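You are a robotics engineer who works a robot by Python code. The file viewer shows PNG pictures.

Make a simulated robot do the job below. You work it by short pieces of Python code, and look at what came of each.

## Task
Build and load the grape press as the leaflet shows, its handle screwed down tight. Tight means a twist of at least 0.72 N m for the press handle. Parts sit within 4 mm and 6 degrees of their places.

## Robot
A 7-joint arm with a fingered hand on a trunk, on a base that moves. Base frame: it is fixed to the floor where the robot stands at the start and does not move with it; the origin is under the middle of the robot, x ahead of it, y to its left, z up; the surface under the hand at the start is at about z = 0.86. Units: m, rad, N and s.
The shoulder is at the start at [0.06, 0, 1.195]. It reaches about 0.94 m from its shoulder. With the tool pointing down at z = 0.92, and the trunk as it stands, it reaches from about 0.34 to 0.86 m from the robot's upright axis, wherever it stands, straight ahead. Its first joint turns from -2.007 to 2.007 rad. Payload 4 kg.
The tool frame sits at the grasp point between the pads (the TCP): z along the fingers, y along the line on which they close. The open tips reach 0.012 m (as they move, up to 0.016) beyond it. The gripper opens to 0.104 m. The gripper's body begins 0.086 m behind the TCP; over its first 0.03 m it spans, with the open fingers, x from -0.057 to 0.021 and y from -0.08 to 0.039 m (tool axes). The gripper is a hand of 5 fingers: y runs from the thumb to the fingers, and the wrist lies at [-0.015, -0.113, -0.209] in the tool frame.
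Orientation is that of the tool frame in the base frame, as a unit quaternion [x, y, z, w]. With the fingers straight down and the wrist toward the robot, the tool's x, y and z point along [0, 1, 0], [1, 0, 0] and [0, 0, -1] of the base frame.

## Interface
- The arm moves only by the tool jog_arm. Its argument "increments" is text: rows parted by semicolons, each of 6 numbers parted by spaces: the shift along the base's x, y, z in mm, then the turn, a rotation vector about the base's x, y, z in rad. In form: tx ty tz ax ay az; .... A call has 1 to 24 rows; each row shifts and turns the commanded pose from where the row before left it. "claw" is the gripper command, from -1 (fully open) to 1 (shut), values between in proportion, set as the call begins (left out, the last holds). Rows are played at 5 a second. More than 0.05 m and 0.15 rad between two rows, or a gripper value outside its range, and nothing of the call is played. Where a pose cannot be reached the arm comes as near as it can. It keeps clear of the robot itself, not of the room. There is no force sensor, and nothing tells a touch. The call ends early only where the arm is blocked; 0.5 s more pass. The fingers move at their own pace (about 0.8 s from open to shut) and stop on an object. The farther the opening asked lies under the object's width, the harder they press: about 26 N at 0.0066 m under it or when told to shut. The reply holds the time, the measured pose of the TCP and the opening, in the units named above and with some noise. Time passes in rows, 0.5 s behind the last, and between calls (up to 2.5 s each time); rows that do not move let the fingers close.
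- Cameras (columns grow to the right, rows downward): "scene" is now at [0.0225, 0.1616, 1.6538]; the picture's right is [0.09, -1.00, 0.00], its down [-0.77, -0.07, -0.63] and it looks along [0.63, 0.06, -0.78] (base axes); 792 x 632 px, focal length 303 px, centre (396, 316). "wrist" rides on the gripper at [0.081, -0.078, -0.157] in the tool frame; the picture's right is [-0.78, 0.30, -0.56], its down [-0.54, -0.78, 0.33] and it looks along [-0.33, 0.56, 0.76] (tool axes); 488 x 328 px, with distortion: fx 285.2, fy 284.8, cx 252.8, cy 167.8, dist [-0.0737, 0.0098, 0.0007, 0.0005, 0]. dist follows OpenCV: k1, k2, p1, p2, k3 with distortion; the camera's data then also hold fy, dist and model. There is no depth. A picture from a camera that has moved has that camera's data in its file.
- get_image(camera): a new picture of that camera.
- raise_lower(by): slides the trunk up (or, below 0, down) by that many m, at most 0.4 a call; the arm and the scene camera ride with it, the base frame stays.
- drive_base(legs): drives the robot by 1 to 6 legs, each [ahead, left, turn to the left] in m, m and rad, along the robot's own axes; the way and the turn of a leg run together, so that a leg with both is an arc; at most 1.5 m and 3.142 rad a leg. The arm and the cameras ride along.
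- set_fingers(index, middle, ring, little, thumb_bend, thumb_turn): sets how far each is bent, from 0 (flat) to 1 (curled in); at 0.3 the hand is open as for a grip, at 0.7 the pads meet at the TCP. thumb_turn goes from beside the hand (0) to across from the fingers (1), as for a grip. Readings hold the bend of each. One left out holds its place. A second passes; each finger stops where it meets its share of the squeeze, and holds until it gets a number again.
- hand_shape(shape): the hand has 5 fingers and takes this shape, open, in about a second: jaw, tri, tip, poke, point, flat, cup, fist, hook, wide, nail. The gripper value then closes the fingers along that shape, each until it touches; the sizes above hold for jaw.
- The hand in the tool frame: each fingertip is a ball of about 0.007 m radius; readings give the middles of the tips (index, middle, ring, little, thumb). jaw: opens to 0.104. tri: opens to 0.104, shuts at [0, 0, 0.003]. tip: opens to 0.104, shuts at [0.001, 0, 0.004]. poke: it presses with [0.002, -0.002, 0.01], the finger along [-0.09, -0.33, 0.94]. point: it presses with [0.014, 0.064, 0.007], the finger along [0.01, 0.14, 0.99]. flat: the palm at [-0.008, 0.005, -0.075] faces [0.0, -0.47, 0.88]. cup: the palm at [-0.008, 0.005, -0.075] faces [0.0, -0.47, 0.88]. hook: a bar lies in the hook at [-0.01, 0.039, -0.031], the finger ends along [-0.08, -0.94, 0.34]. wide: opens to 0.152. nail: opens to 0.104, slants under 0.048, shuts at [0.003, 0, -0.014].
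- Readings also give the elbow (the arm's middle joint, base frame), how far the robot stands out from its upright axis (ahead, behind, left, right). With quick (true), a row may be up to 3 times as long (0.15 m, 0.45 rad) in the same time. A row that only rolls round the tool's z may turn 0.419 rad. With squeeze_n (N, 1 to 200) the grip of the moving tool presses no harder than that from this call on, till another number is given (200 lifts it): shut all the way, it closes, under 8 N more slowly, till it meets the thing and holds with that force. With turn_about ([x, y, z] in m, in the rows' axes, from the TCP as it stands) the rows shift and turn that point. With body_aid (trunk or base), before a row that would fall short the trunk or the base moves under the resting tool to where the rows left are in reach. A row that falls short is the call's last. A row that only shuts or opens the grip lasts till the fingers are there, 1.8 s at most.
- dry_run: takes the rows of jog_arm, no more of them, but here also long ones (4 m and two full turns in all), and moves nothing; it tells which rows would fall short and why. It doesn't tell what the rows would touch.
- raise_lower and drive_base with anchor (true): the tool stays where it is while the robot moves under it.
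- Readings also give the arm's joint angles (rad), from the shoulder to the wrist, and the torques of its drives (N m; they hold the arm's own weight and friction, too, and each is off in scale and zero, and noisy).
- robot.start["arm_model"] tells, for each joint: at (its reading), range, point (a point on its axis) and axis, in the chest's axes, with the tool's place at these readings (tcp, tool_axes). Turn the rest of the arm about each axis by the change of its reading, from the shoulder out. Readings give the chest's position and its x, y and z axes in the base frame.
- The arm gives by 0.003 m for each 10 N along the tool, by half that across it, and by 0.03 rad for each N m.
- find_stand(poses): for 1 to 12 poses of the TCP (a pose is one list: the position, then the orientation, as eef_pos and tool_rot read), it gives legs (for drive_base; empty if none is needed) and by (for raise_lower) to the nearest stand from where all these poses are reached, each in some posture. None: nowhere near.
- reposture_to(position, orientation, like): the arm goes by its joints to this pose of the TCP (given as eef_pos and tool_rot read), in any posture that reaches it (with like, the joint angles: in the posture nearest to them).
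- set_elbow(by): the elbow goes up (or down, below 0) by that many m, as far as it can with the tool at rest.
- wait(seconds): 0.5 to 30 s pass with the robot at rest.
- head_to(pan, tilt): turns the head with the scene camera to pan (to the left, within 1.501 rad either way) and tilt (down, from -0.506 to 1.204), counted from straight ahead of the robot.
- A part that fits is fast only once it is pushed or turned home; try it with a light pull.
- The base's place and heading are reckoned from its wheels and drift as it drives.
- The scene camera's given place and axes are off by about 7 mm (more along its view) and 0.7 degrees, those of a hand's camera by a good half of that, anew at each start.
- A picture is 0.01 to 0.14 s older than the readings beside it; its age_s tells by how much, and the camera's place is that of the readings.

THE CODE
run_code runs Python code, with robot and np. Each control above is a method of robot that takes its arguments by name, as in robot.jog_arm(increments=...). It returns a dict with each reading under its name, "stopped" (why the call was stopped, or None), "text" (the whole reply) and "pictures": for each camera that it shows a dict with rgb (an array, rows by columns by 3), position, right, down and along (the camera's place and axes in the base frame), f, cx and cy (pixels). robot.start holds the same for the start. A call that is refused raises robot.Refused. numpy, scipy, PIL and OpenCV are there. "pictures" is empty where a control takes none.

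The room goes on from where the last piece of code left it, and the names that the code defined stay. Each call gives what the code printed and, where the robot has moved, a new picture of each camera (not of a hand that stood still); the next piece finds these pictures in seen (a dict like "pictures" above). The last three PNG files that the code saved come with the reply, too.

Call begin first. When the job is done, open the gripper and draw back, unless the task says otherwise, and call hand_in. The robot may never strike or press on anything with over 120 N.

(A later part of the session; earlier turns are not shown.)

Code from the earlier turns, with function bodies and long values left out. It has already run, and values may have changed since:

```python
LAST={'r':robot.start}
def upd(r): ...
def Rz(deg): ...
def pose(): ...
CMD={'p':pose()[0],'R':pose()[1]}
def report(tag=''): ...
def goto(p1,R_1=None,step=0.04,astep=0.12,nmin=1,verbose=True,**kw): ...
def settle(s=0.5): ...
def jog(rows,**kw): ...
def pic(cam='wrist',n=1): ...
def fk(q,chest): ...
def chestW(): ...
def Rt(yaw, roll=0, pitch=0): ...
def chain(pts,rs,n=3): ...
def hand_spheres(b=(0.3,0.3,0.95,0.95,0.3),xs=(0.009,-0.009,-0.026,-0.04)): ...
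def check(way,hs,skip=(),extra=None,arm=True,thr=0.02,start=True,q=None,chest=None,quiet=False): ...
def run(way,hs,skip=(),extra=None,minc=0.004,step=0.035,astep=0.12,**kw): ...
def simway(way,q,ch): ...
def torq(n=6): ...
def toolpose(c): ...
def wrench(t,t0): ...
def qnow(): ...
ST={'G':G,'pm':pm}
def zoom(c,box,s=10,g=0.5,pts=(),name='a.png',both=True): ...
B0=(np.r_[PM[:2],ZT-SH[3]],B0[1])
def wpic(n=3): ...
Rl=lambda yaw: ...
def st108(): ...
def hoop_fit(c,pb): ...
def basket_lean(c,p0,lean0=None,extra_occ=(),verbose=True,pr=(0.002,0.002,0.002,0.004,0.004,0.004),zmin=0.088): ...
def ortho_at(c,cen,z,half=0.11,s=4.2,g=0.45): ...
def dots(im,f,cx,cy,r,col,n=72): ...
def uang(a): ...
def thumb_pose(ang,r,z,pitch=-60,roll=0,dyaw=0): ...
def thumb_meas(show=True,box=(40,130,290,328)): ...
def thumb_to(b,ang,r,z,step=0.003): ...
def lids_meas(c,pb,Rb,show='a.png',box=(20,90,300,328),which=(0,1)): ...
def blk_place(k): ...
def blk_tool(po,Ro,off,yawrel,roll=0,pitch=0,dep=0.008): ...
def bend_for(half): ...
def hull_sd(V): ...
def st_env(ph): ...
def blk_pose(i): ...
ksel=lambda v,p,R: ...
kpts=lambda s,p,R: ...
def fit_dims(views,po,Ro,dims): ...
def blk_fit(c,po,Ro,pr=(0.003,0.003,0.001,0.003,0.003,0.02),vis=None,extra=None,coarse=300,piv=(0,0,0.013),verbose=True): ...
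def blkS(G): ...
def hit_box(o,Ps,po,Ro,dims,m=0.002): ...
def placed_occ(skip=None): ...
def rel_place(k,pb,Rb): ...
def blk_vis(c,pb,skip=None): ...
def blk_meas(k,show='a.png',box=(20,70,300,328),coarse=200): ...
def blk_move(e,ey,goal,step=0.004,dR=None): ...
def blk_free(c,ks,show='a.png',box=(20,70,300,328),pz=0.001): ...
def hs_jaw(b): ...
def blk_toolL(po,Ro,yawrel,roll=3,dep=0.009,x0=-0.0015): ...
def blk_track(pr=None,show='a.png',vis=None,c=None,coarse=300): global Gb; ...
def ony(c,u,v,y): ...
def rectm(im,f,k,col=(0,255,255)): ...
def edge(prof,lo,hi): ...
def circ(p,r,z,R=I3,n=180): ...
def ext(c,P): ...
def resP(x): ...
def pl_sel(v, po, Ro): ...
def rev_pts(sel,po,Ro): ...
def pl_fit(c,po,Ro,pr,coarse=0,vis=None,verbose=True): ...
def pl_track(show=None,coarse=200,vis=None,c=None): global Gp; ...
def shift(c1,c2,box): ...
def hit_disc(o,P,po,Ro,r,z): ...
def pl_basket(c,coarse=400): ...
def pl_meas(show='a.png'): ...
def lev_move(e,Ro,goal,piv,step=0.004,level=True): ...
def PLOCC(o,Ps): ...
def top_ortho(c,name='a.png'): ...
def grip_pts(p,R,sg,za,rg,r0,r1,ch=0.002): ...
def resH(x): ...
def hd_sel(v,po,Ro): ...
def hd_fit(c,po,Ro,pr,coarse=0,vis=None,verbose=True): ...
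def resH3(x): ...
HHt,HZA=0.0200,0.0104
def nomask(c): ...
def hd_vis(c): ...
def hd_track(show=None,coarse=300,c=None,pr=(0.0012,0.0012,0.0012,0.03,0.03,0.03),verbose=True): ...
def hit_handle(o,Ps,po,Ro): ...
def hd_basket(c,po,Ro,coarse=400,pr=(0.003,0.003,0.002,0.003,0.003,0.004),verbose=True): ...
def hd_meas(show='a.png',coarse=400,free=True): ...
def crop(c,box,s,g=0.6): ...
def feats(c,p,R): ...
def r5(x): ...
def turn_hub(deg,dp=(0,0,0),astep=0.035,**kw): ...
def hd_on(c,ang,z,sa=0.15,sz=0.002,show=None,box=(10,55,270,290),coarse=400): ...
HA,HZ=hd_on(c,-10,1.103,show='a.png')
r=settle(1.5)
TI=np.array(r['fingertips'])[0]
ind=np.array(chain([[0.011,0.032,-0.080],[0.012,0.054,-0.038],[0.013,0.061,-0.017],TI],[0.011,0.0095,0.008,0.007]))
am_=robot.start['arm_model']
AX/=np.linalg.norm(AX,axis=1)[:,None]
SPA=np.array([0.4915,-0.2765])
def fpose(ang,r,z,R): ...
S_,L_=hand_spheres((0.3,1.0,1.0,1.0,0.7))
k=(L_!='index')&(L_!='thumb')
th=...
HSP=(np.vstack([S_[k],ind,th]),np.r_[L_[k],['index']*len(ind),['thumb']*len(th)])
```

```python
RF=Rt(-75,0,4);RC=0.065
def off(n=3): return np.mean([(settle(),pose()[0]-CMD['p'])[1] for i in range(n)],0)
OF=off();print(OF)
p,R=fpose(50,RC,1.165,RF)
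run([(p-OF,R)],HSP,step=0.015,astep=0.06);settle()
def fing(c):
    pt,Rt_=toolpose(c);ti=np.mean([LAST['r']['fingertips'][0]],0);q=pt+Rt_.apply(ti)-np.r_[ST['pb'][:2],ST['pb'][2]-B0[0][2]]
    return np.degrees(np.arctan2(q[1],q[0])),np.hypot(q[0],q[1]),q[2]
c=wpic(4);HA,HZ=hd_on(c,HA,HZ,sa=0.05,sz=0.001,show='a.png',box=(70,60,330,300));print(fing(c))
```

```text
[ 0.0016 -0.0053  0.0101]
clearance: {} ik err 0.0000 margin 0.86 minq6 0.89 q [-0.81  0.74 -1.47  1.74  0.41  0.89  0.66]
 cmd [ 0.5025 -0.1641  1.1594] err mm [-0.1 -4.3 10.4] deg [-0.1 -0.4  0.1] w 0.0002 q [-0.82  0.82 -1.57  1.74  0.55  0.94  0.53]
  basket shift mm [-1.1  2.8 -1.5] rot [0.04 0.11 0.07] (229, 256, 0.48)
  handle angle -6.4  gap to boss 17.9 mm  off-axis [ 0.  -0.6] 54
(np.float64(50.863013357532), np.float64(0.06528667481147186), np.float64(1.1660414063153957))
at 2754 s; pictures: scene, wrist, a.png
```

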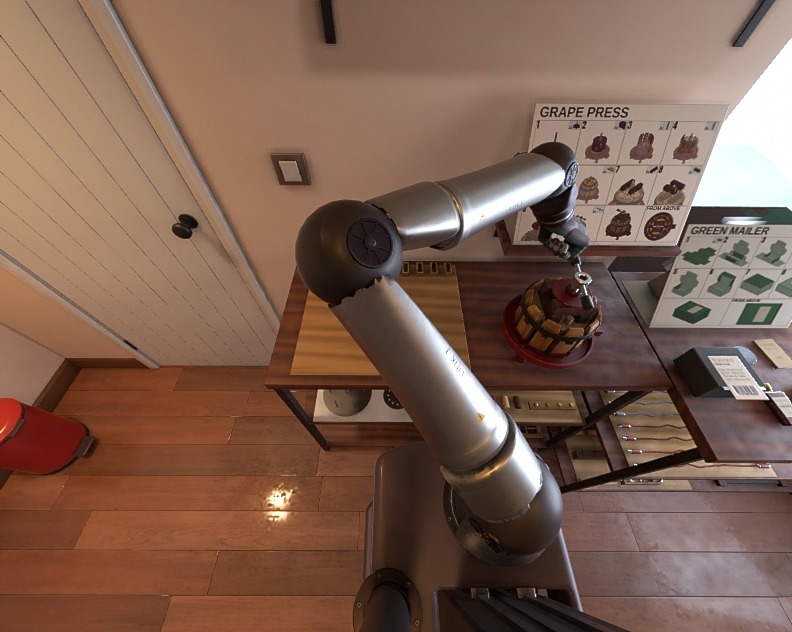

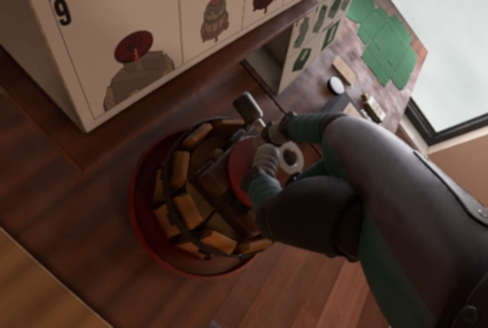

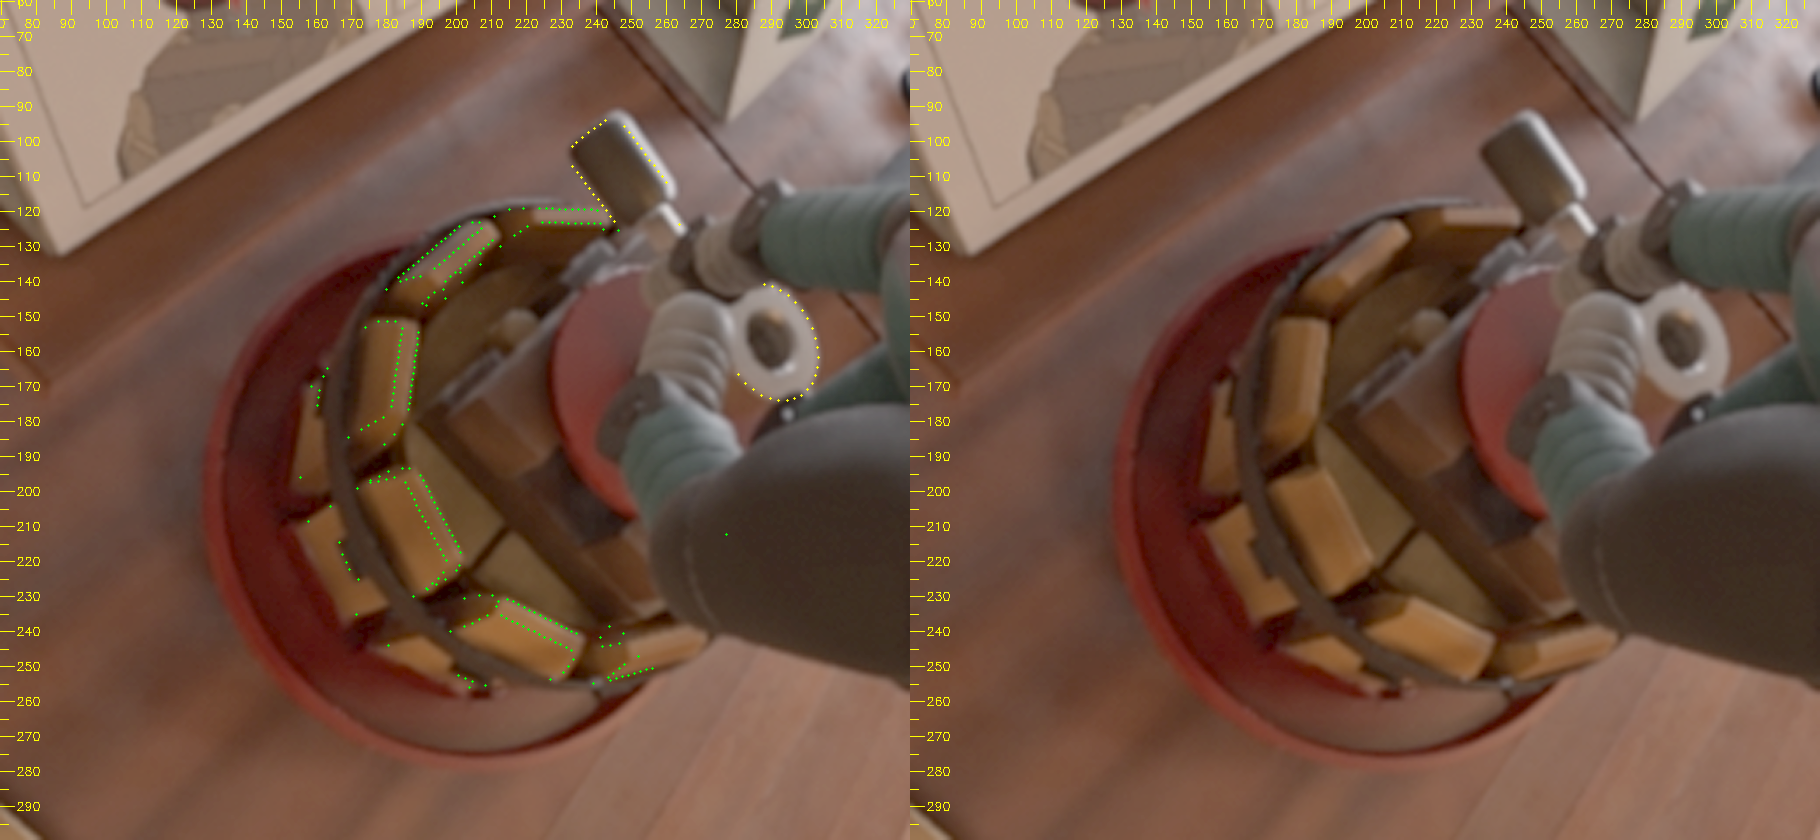

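```python
r=upd(robot.set_elbow(by=0.05));settle();print(np.round(qnow(),2));report()
OF=off();print(OF)
FS=dict(a=50.0,z=1.165)
ZOFF=-0.0008   # basket-relative z -> measured z
def fgo(a1,z1,r1=None,da=6.0,**kw):
    r1=RC if r1 is None else r1;r0=FS.get('r',RC)
    n=int(max(1,np.ceil(abs(a1-FS['a'])/da),np.ceil(abs(z1-FS['z'])/0.006)));rows=[];p0,R0_=CMD['p'].copy(),CMD['R']
    for s in np.linspace(0,1,n+1)[1:]:
        p,R=fpose(FS['a']+(a1-FS['a'])*s,r0+(r1-r0)*s,FS['z']+(z1-FS['z'])*s+ZOFF,RF);p=p-OF
        rows.append(np.r_[(p-p0)*1000,(R*R0_.inv()).as_rotvec()]);p0,R0_=p,R
    r=jog(rows,**kw);FS.update(a=a1,z=z1,r=r1);return r
fgo(50,HZ+HZA-0.0005);settle();OF=off();fgo(20,FS['z'],da=4);settle()
t0=torq(3);c=wpic(3);hd_on(c,HA,HZ,sa=0.05,sz=0.001);print(fing(c))
fgo(-10,FS['z'],da=2);print(np.round(wrench(torq(3),t0),1))
c=wpic(4);HA,HZ=hd_on(c,-25,HZ,sa=0.1,sz=0.001,show='a.png',box=(70,60,330,300));print(fing(c))
```

```text
[-0.78  0.61 -1.37  1.73  0.22  0.86  0.78]
 cmd [ 0.5025 -0.1641  1.1594] err mm [-0.5 -6.1  9.6] deg [-0.1 -0.5  0.1] w 0.0002 q [-0.78  0.61 -1.37  1.73  0.22  0.86  0.78]
[-0.0005 -0.006   0.0095]
  basket shift mm [-1.2  3.4  0.5] rot [-0.15  0.4  -0.09] (271, 293, 0.52)
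  handle angle -6.9  gap to boss 17.3 mm  off-axis [ 0.6 -0.1] 27
(np.float64(20.832468719423733), np.float64(0.06403073636413908), np.float64(1.1100161698130482))
[ 0.8  1.2 -0.7]
  basket shift mm [-1.5  2.4  0.3] rot [-0.12  0.47 -0.2 ] (336, 368, 0.52)
  handle angle -26.9  gap to boss 16.7 mm  off-axis [0.4 0.6] 41
(np.float64(-8.622571928950666), np.float64(0.06490221006397703), np.float64(1.1112353007945333))
at 2770 s; pictures: scene, wrist, a.png
```

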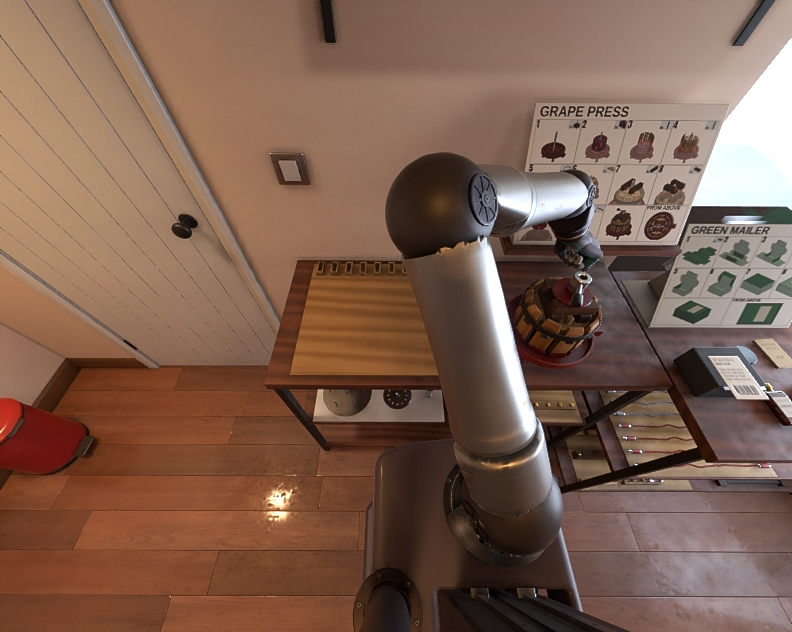

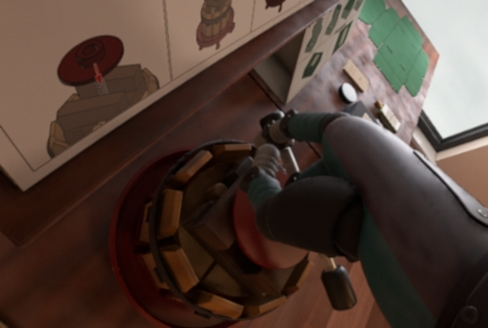

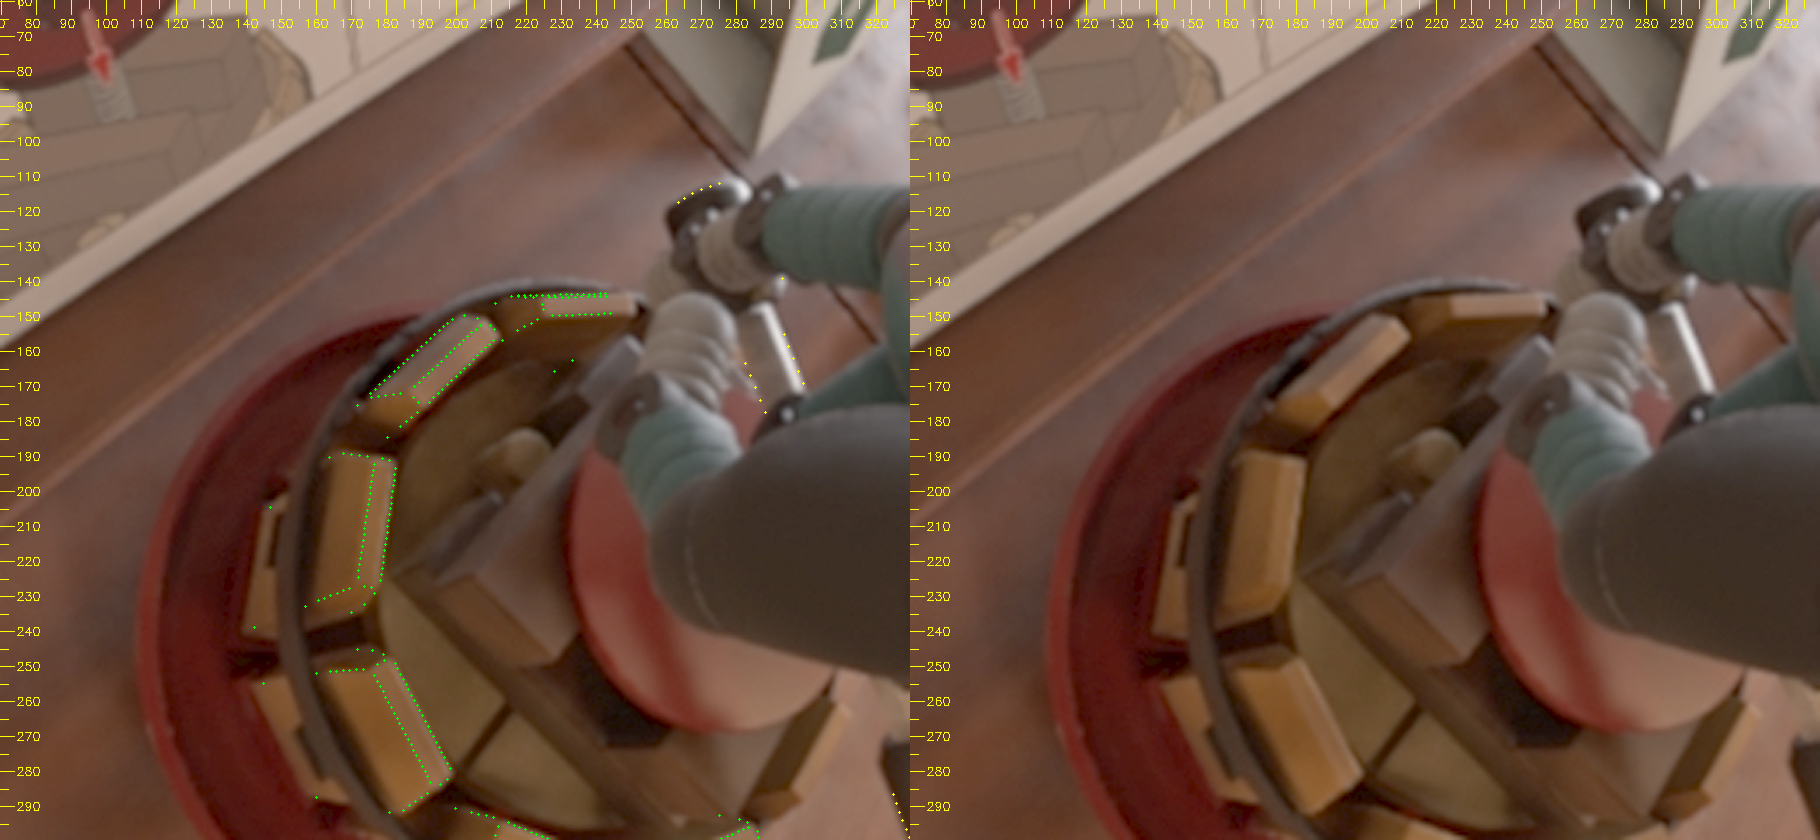

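```python
PITCH=0.0035
def spin(a1,da=6):
    fgo(a1,FS['z']-PITCH*(FS['a']-a1)/360,da=da)
def look(show=None,sz=0.0015):
    global HA,HZ,OF
    settle();c=wpic(4);HA,HZ=hd_on(c,FS['a']-16,FS['z']-HZA+0.0005,sa=0.1,sz=sz,show=show,box=(40,20,300,260));f=fing(c)
    print('  finger ang %.1f r %.1f  z-axis %.1f mm'%(f[0],f[1]*1000,(f[2]-HZ-HZA)*1000),'tip',np.round(np.array(LAST['r']['fingertips'][0])*1000,1),'q',np.round(qnow(),2));ST['c']=c;return c
FS['z']+=0.001
spin(-90,da=5);look()
spin(-180);c180=look('b.png');T180=torq(3)
spin(-360);look();spin(-540);look('a.png');print(np.round(wrench(torq(3),T180),1))
```

```text
basket shift mm [-1.3  1.9  0.6] rot [-0.51  0.43 -0.16] (501, 586, 0.41)
  handle angle -105.9  gap to boss 17.8 mm  off-axis [0.9 1.2] 107
  finger ang -90.5 r 64.2  z-axis 0.1 mm tip [14.  62.6 -0.3] q [-0.37  0.58 -1.15  1.81  0.29  0.61  0.52]
  basket shift mm [-1.2  1.8 -1.6] rot [ 0.08  0.36 -0.11] (364, 446, 0.39)
  handle angle -193.1  gap to boss 16.4 mm  off-axis [0.8 1.1] 103
  finger ang 178.9 r 65.9  z-axis 0.9 mm tip [14.  62.6 -0.3] q [-0.82  0.47 -1.49  2.09  0.16  0.56  0.64]
  basket shift mm [-1.4  3.   2. ] rot [-0.05  0.64 -0.29] (313, 335, 0.51)
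  handle angle -374.5  gap to boss 13.0 mm  off-axis [0.4 0.8] 29
  finger ang 1.0 r 64.1  z-axis -1.9 mm tip [13.7 62.3  0.2] q [-0.51  0.71 -1.17  1.69  0.32  0.72  0.69]
  basket shift mm [-0.   1.8 -1.6] rot [ 0.08  0.47 -0.19] (384, 453, 0.41)
  handle angle -552.7  gap to boss 12.7 mm  off-axis [0.7 1.3] 103
  finger ang -179.4 r 65.6  z-axis -1.8 mm tip [12.9 63.2  0. ] q [-0.8   0.5  -1.48  2.09  0.22  0.55  0.6 ]
[ 0.6 -0.3 -0.9]
at 2796 s; pictures: scene, wrist, b.png, a.png
```

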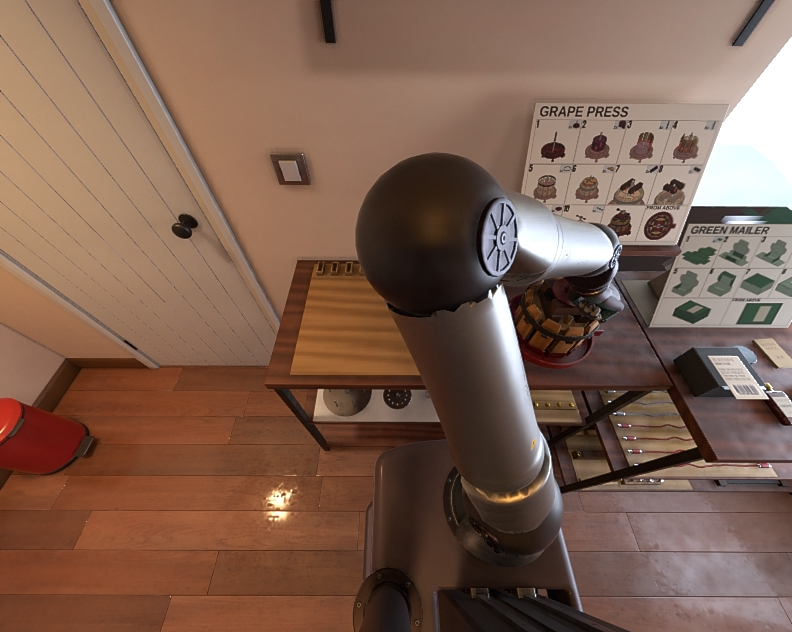

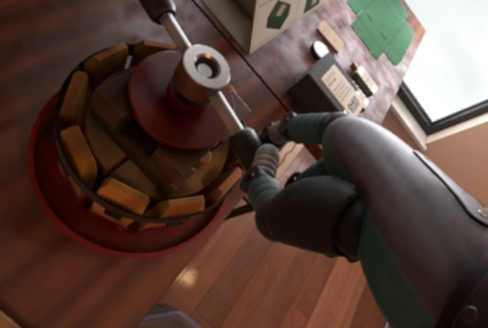

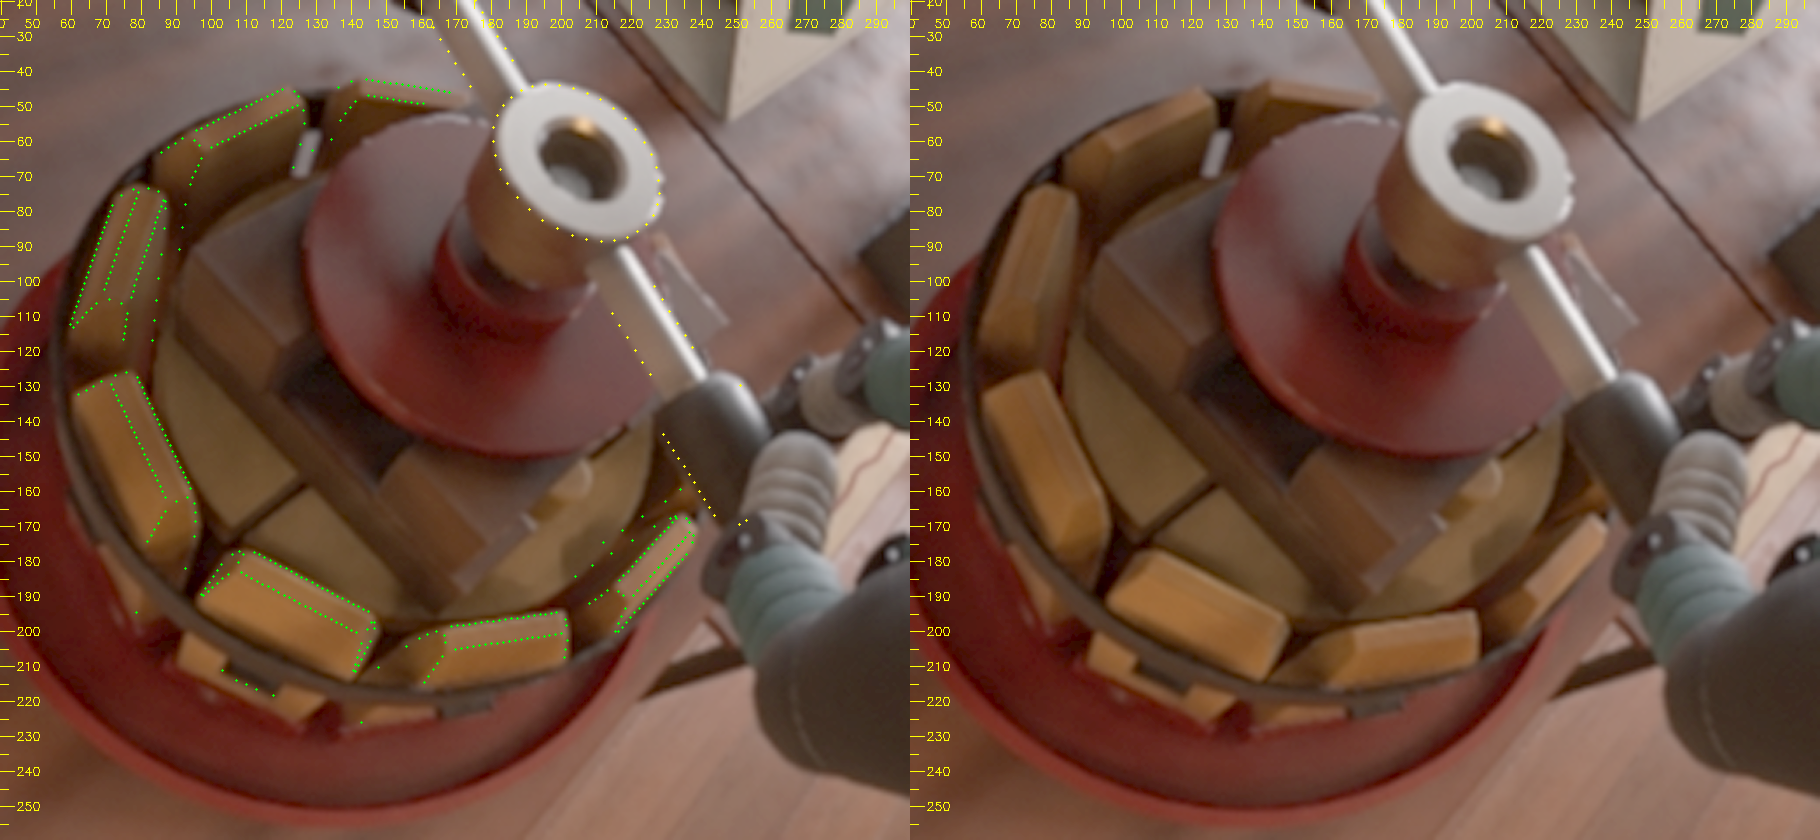

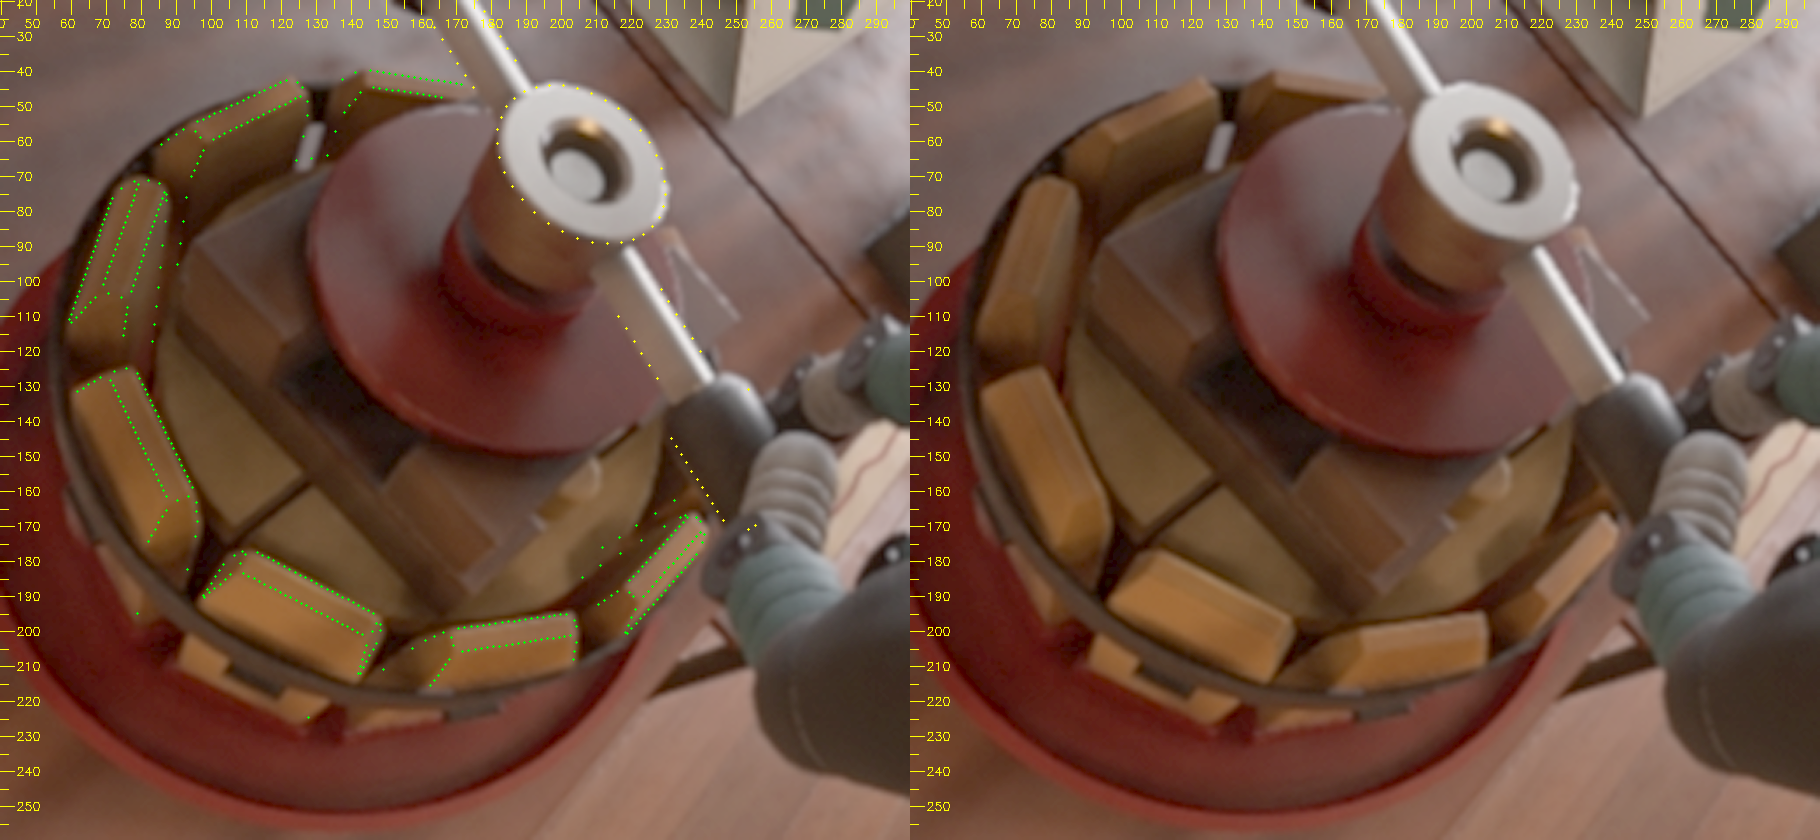

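```python
PITCH=0.0037;FS['z']+=0.001
spin(-900);look()
BASE={}
for k in range(1,13):
    spin(-900-30*k,da=5);BASE[(-900-30*k)%360]=(torq(3),qnow(),np.array(LAST['r']['fingertips'][0]),pose()[0]-CMD['p'])
look('a.png');print(np.round(wrench(torq(3),T180),1))
```

```text
basket shift mm [-1.3  1.3 -1.5] rot [ 0.05  0.38 -0.03] (400, 467, 0.41)
  handle angle -912.3  gap to boss 8.9 mm  off-axis [0.6 1.3] 102
  finger ang -179.8 r 66.7  z-axis -2.3 mm tip [12.8 62.5 -0.5] q [-0.79  0.52 -1.47  2.1   0.26  0.54  0.56]
  basket shift mm [-1.1  1.9 -1.1] rot [ 0.05  0.43 -0.14] (421, 485, 0.43)
  handle angle -1273.9  gap to boss 4.4 mm  off-axis [0.8 0.8] 102
  finger ang 179.2 r 66.2  z-axis -5.7 mm tip [13.4 62.4  0.5] q [-0.78  0.54 -1.46  2.11  0.31  0.52  0.54]
[ 0.5 -0.2 -1.4]
at 2851 s; pictures: scene, wrist, a.png
```

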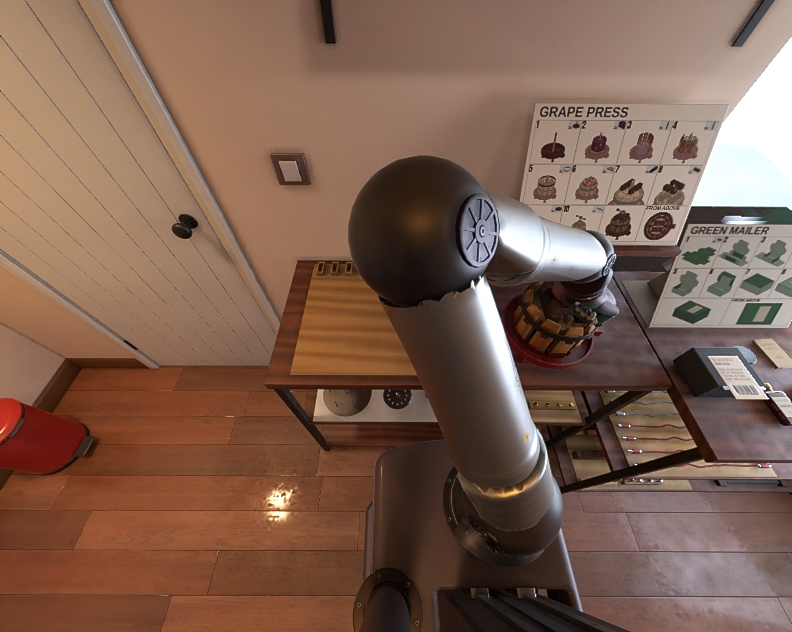

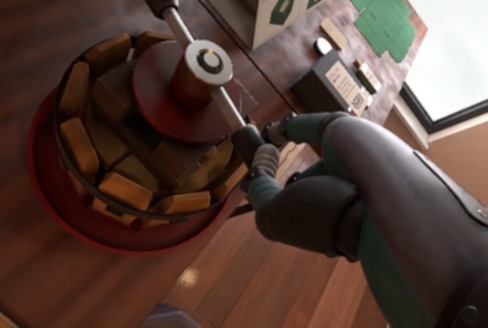

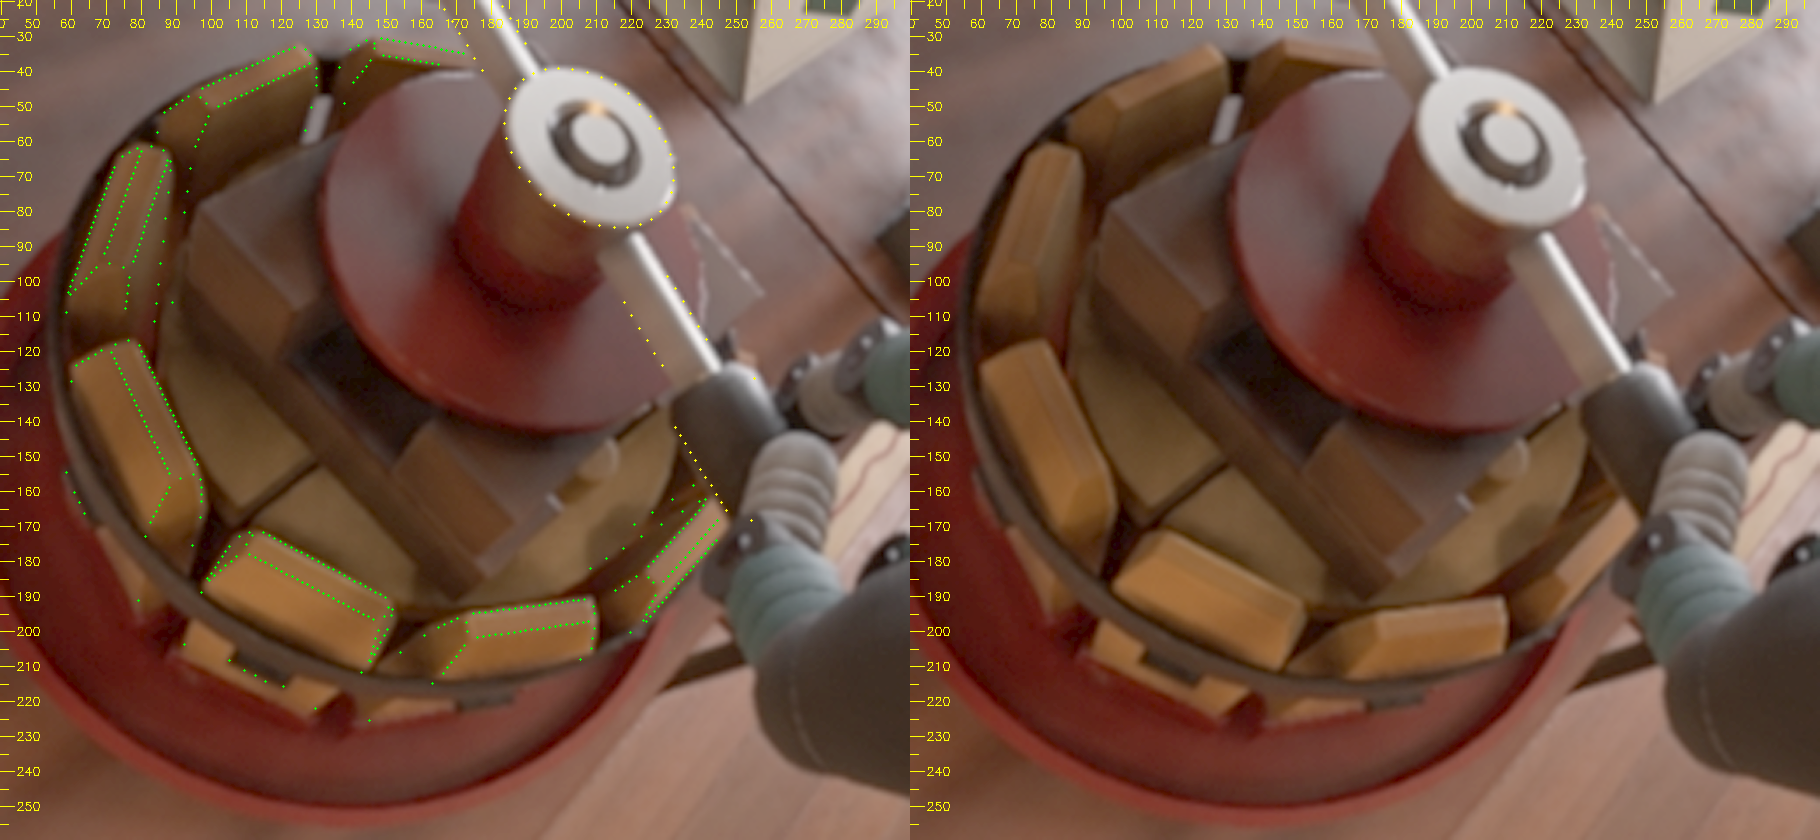

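```python
print(OF,off());OF=off();FS['z']=HZ+HZA-0.002;fgo(FS['a'],FS['z']);look()
def base_t(a):
    a0=np.floor(a/30)*30;s=(a-a0)/30;return BASE[int(a0)%360][0]*(1-s)+BASE[int(a0+30)%360][0]*s
def tang():
    F=wrench(torq(2),base_t(FS['a']));a=np.radians(FS['a']-15);return F@[-np.sin(a),np.cos(a),0],F
for k in range(30):
    spin(FS['a']-15,da=3.75);ft,F=tang();ti=np.array(LAST['r']['fingertips'][0])
    print(FS['a'],'Ft %.1f'%ft,np.round(F,1),'tip',np.round((ti-TI)*1000,1),'dz %.1f'%((pose()[0]-CMD['p']-OF)[2]*1000))
    if ft>2.5 or np.linalg.norm(ti-TI)>0.004: break
look('a.png')
```

```text
[ 0.0006 -0.005   0.0114] [-0.0003 -0.0054  0.0022]
  basket shift mm [-1.3  2.  -0.2] rot [ 0.01  0.5  -0.16] (396, 466, 0.42)
  handle angle -1274.3  gap to boss 3.8 mm  off-axis [0.6 0.5] 102
  finger ang 178.8 r 64.6  z-axis -0.4 mm tip [14.  62.8 -1.1] q [-0.78  0.54 -1.47  2.1   0.31  0.53  0.54]
-1275 Ft 0.1 [-0.4  0.2 -0. ] tip [ 0.3 -0.3 -0.2] dz -0.6
-1290 Ft 0.2 [ 0.3 -0.6 -1.2] tip [ 0.5 -0.7  0. ] dz -0.1
-1305 Ft 1.6 [-0.5 -2.3 -0.2] tip [-0.1 -1.   0.1] dz 0.7
-1320 Ft 3.7 [-2.9 -3.2 -0.4] tip [ 0.  -1.9  0.2] dz 0.3
  basket shift mm [-1.6  2.7 -0.1] rot [-0.08  0.42 -0.14] (326, 388, 0.45)
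  handle angle -1331.0  gap to boss 2.8 mm  off-axis [ 0.9 -0.3] 107
  finger ang 121.5 r 64.5  z-axis -1.3 mm tip [14.3 63.3  0.3] q [-0.94  0.65 -1.49  2.06  0.34  0.64  0.69]
at 2866 s; pictures: scene, wrist, a.png
```

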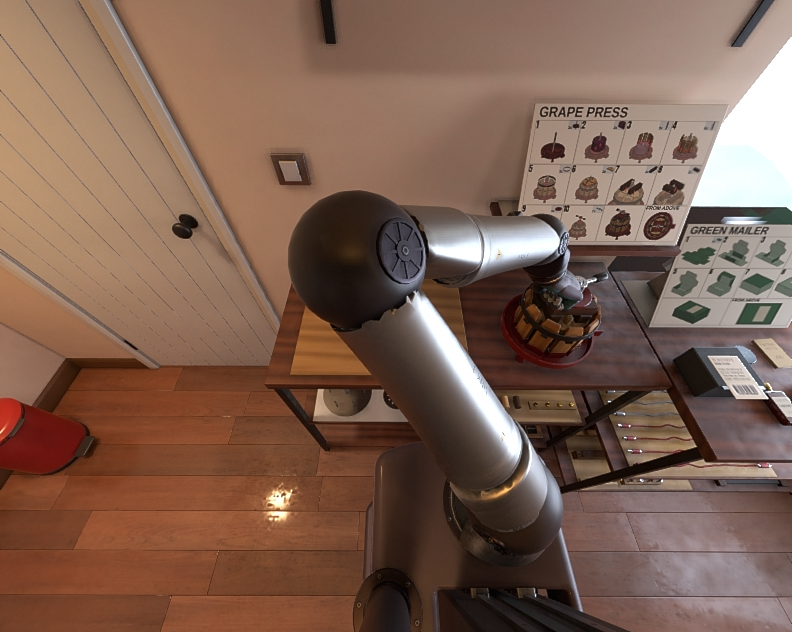

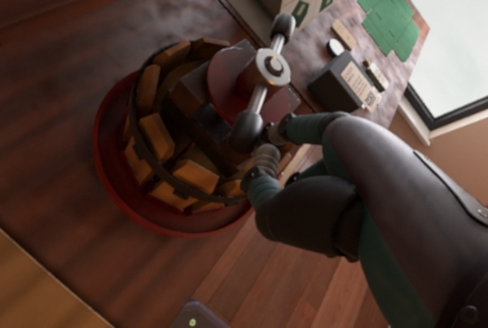

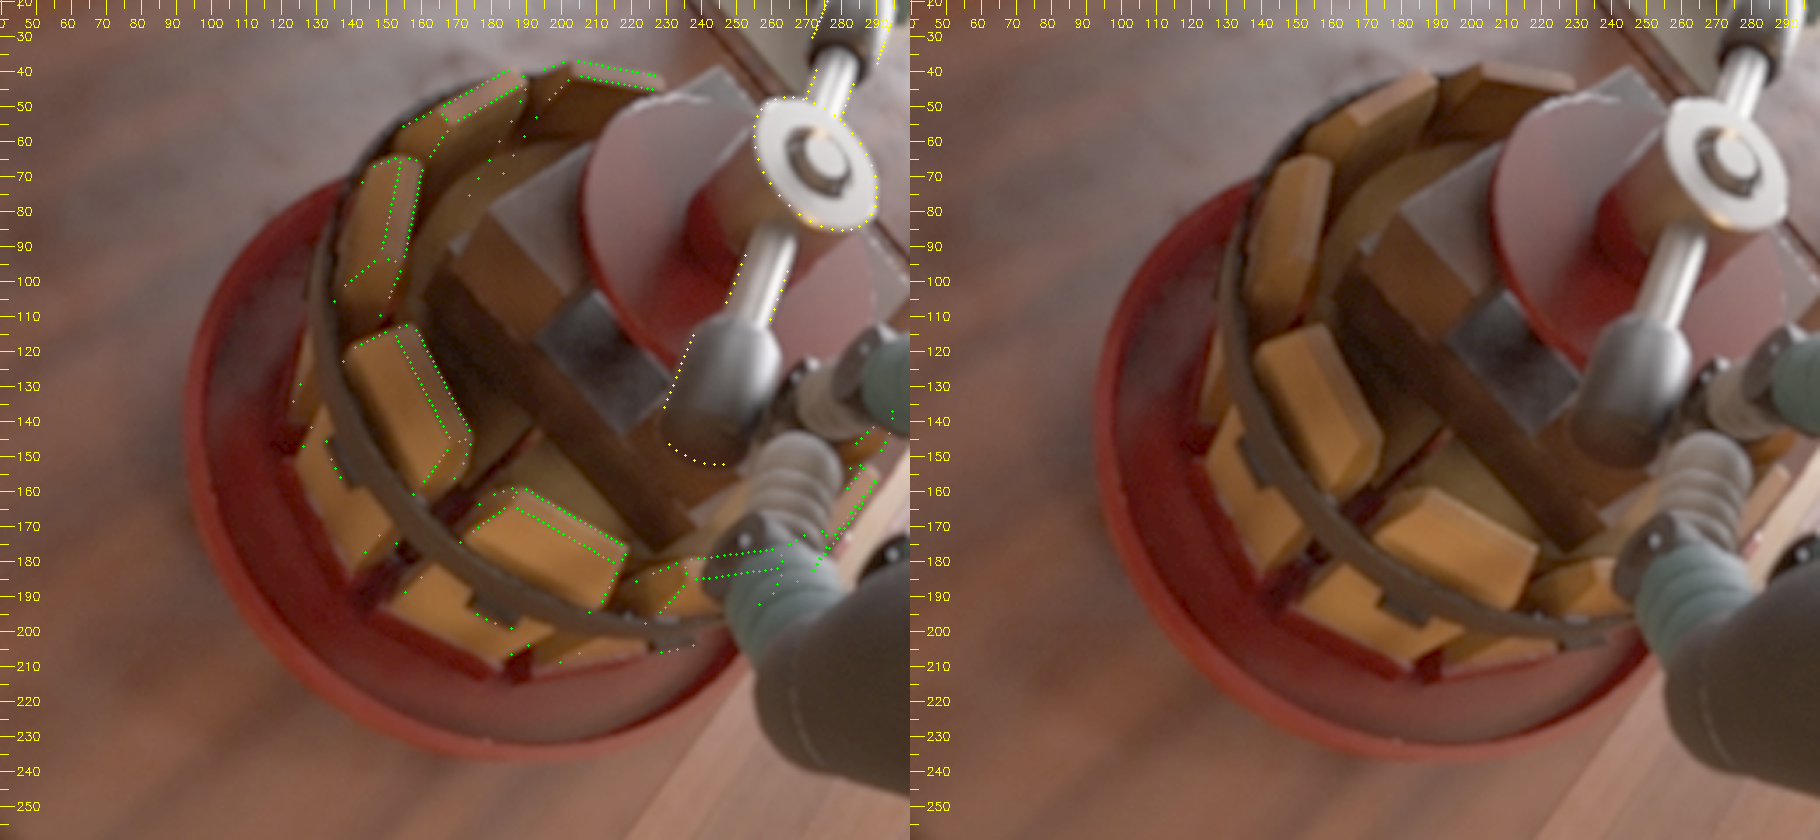

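```python
sc0=pic('scene',6)
def press_shift():
    s=pic('scene',6);return shift(sc0,s,(498,335,600,372)),shift(sc0,s,(262,362,330,396))
LOG=[]
def tstep(d=5):
    global HA,HZ
    fgo(FS['a']-d,FS['z'],da=1.25);F=wrench(torq(4),base_t(FS['a']));ti=np.array(LAST['r']['fingertips'][0])
    c=wpic(3);po=np.r_[ST['pb'][:2],HZ+ST['pb'][2]-B0[0][2]];pb,Rb,Ps=hd_basket(c,po,Rz(HA),coarse=200,verbose=False);po=np.r_[pb[:2],HZ+pb[2]-B0[0][2]]
    pf,Rf,P=hd_fit(c,po,Rz(HA-d*0.6),(0.0005,0.0005,0.0005,0.002,0.002,0.06),coarse=400,verbose=False);x=Rf.apply([1,0,0]);a=np.degrees(np.arctan2(x[1],x[0]));HA=HA+(a-HA+180)%360-180
    f=fing(c);u=np.radians(f[0]);rv=f[1]*np.array([np.cos(u),np.sin(u)]);M=rv[0]*F[1]-rv[1]*F[0]
    print('cmd %.0f finger %.1f r %.1f z %.1f handle %.1f | F'%(FS['a'],f[0],f[1]*1000,(f[2]-HZ-HZA)*1000,HA%360),np.round(F,1),'M %.2f'%M,'tip',np.round((ti-TI)*1000,1),'basket',np.round((pb-B0[0])*1000,1),'yaw %.1f'%np.degrees((Rb*B0[1].inv()).as_rotvec()[2]),'scene',*press_shift())
    LOG.append((FS['a'],HA,F,M));ST['c']=c;return M
for k in range(4):
    M=tstep()
    if M>0.5: break
zoom(ST['c'],(90,20,350,260),3.5,0.55,[],name='a.png')
```

```text
cmd -1325 finger 117.1 r 64.6 z -1.6 handle 104.5 | F [-4.7 -2.8 -1.5] M 0.35 tip [0.4 0.  0.6] basket [-1.2  2.7  0.1] yaw -0.2 scene [-0.03 -0.  ] [-0.02 -0.01]
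cmd -1330 finger 113.5 r 64.6 z -1.8 handle 100.6 | F [-5.6 -3.7 -0.5] M 0.43 tip [0.4 0.  0.6] basket [-1.7  2.   1.7] yaw -0.2 scene [-0.09 -0.09] [ 0.02 -0.07]
cmd -1335 finger 108.8 r 65.6 z -0.7 handle 95.4 | F [-7.2 -5.1 -0.4] M 0.55 tip [ 0.5 -1.1  0. ] basket [-1.3  2.4  0.1] yaw -0.2 scene [-0.16 -0.17] [-0.02 -0.1 ]
at 2876 s; pictures: scene, wrist, a.png
```

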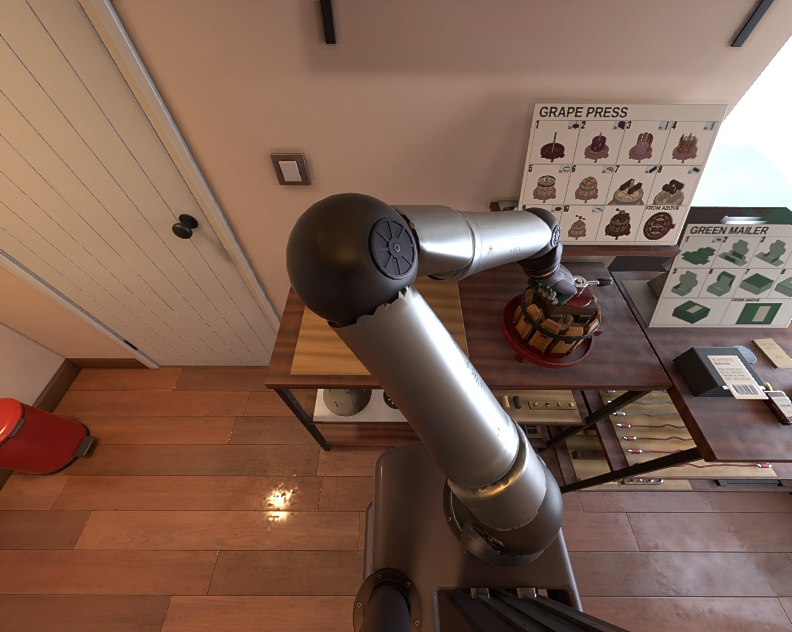

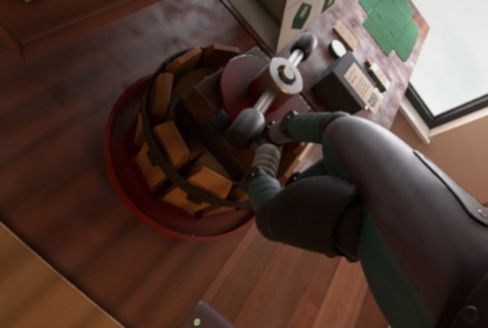

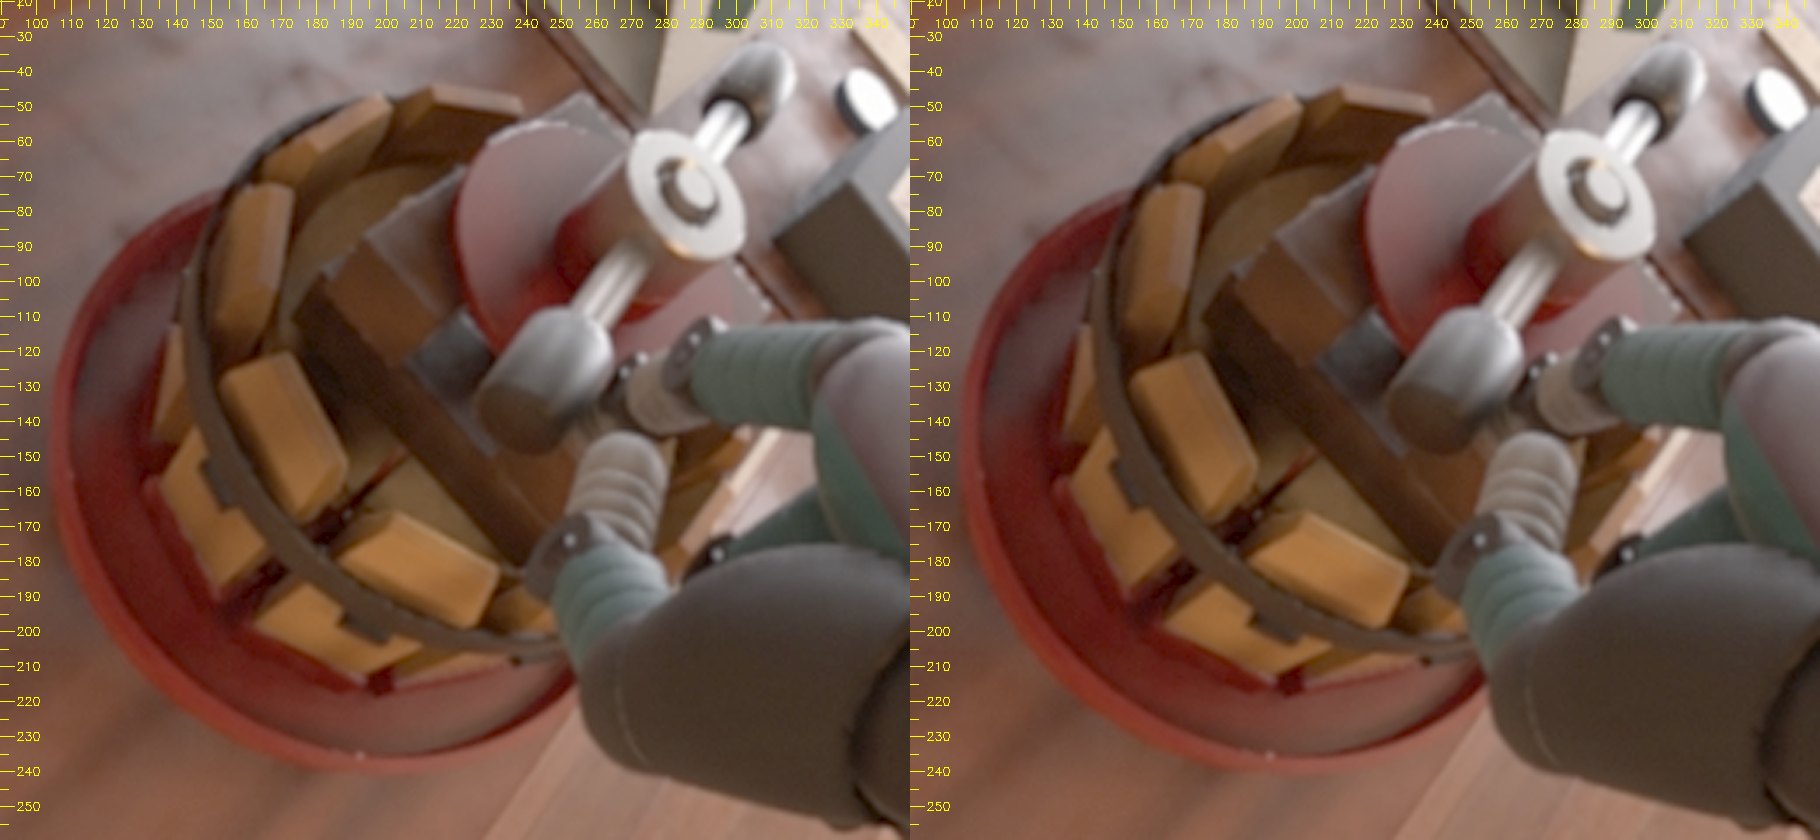

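```python
def fwrench(t,t0,verbose=True):
    q=qnow();pp,RR,pts,axs=fk(q,chestW());pc=pp+RR@TI
    J=np.cross(axs,pc-pts);w=np.array([1/.2,1/.2,1/.2,1/.2,1/.08,1/.08,1/.08]);d=np.array(t)-t0
    F=-np.linalg.lstsq(J*w[:,None],d*w,rcond=None)[0]
    if verbose: print(' dT',np.round(d,2),'\n fit',np.round(-J@F,2))
    return F,J,d
t=torq(8);F,J,d=fwrench(t,base_t(FS['a']));u=np.radians(108.8);rv=0.0656*np.array([np.cos(u),np.sin(u)])
print(np.round(F,2),'M',rv[0]*F[1]-rv[1]*F[0]);print(np.round(J,3))
for a in (90,120): print(a,np.round(BASE[a][0],2),np.round(BASE[a][1],3))
print(np.round(t,2),np.round(qnow(),3))
```

```text
dT [-3.85 -0.56  2.24 -3.12  0.96 -1.18 -0.12] 
 fit [-3.27 -0.7   2.28 -3.64  1.08 -1.02 -0.17]
[-6.83 -4.35 -0.35] M 0.5163609772686478
[[-0.218 -0.409 -0.   ]
 [-0.054 -0.071 -0.073]
 [ 0.124  0.352 -0.288]
 [-0.493 -0.037 -0.337]
 [ 0.094  0.104 -0.042]
 [-0.212  0.108 -0.138]
 [-0.009 -0.027  0.015]]
90 [-1.15 -7.13 -4.94 -6.46 -0.07 -1.29 -0.13] [-0.881  0.679 -1.407  1.969  0.333  0.675  0.738]
120 [-1.32 -6.23 -3.91 -6.25 -0.02 -1.06 -0.14] [-0.944  0.625 -1.485  2.061  0.304  0.634  0.707]
[-5.08 -7.24 -2.18 -9.48  0.92 -2.36 -0.26] [-0.923  0.682 -1.459  2.021  0.354  0.668  0.716]
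at 2880 s; pictures: scene, wrist
```

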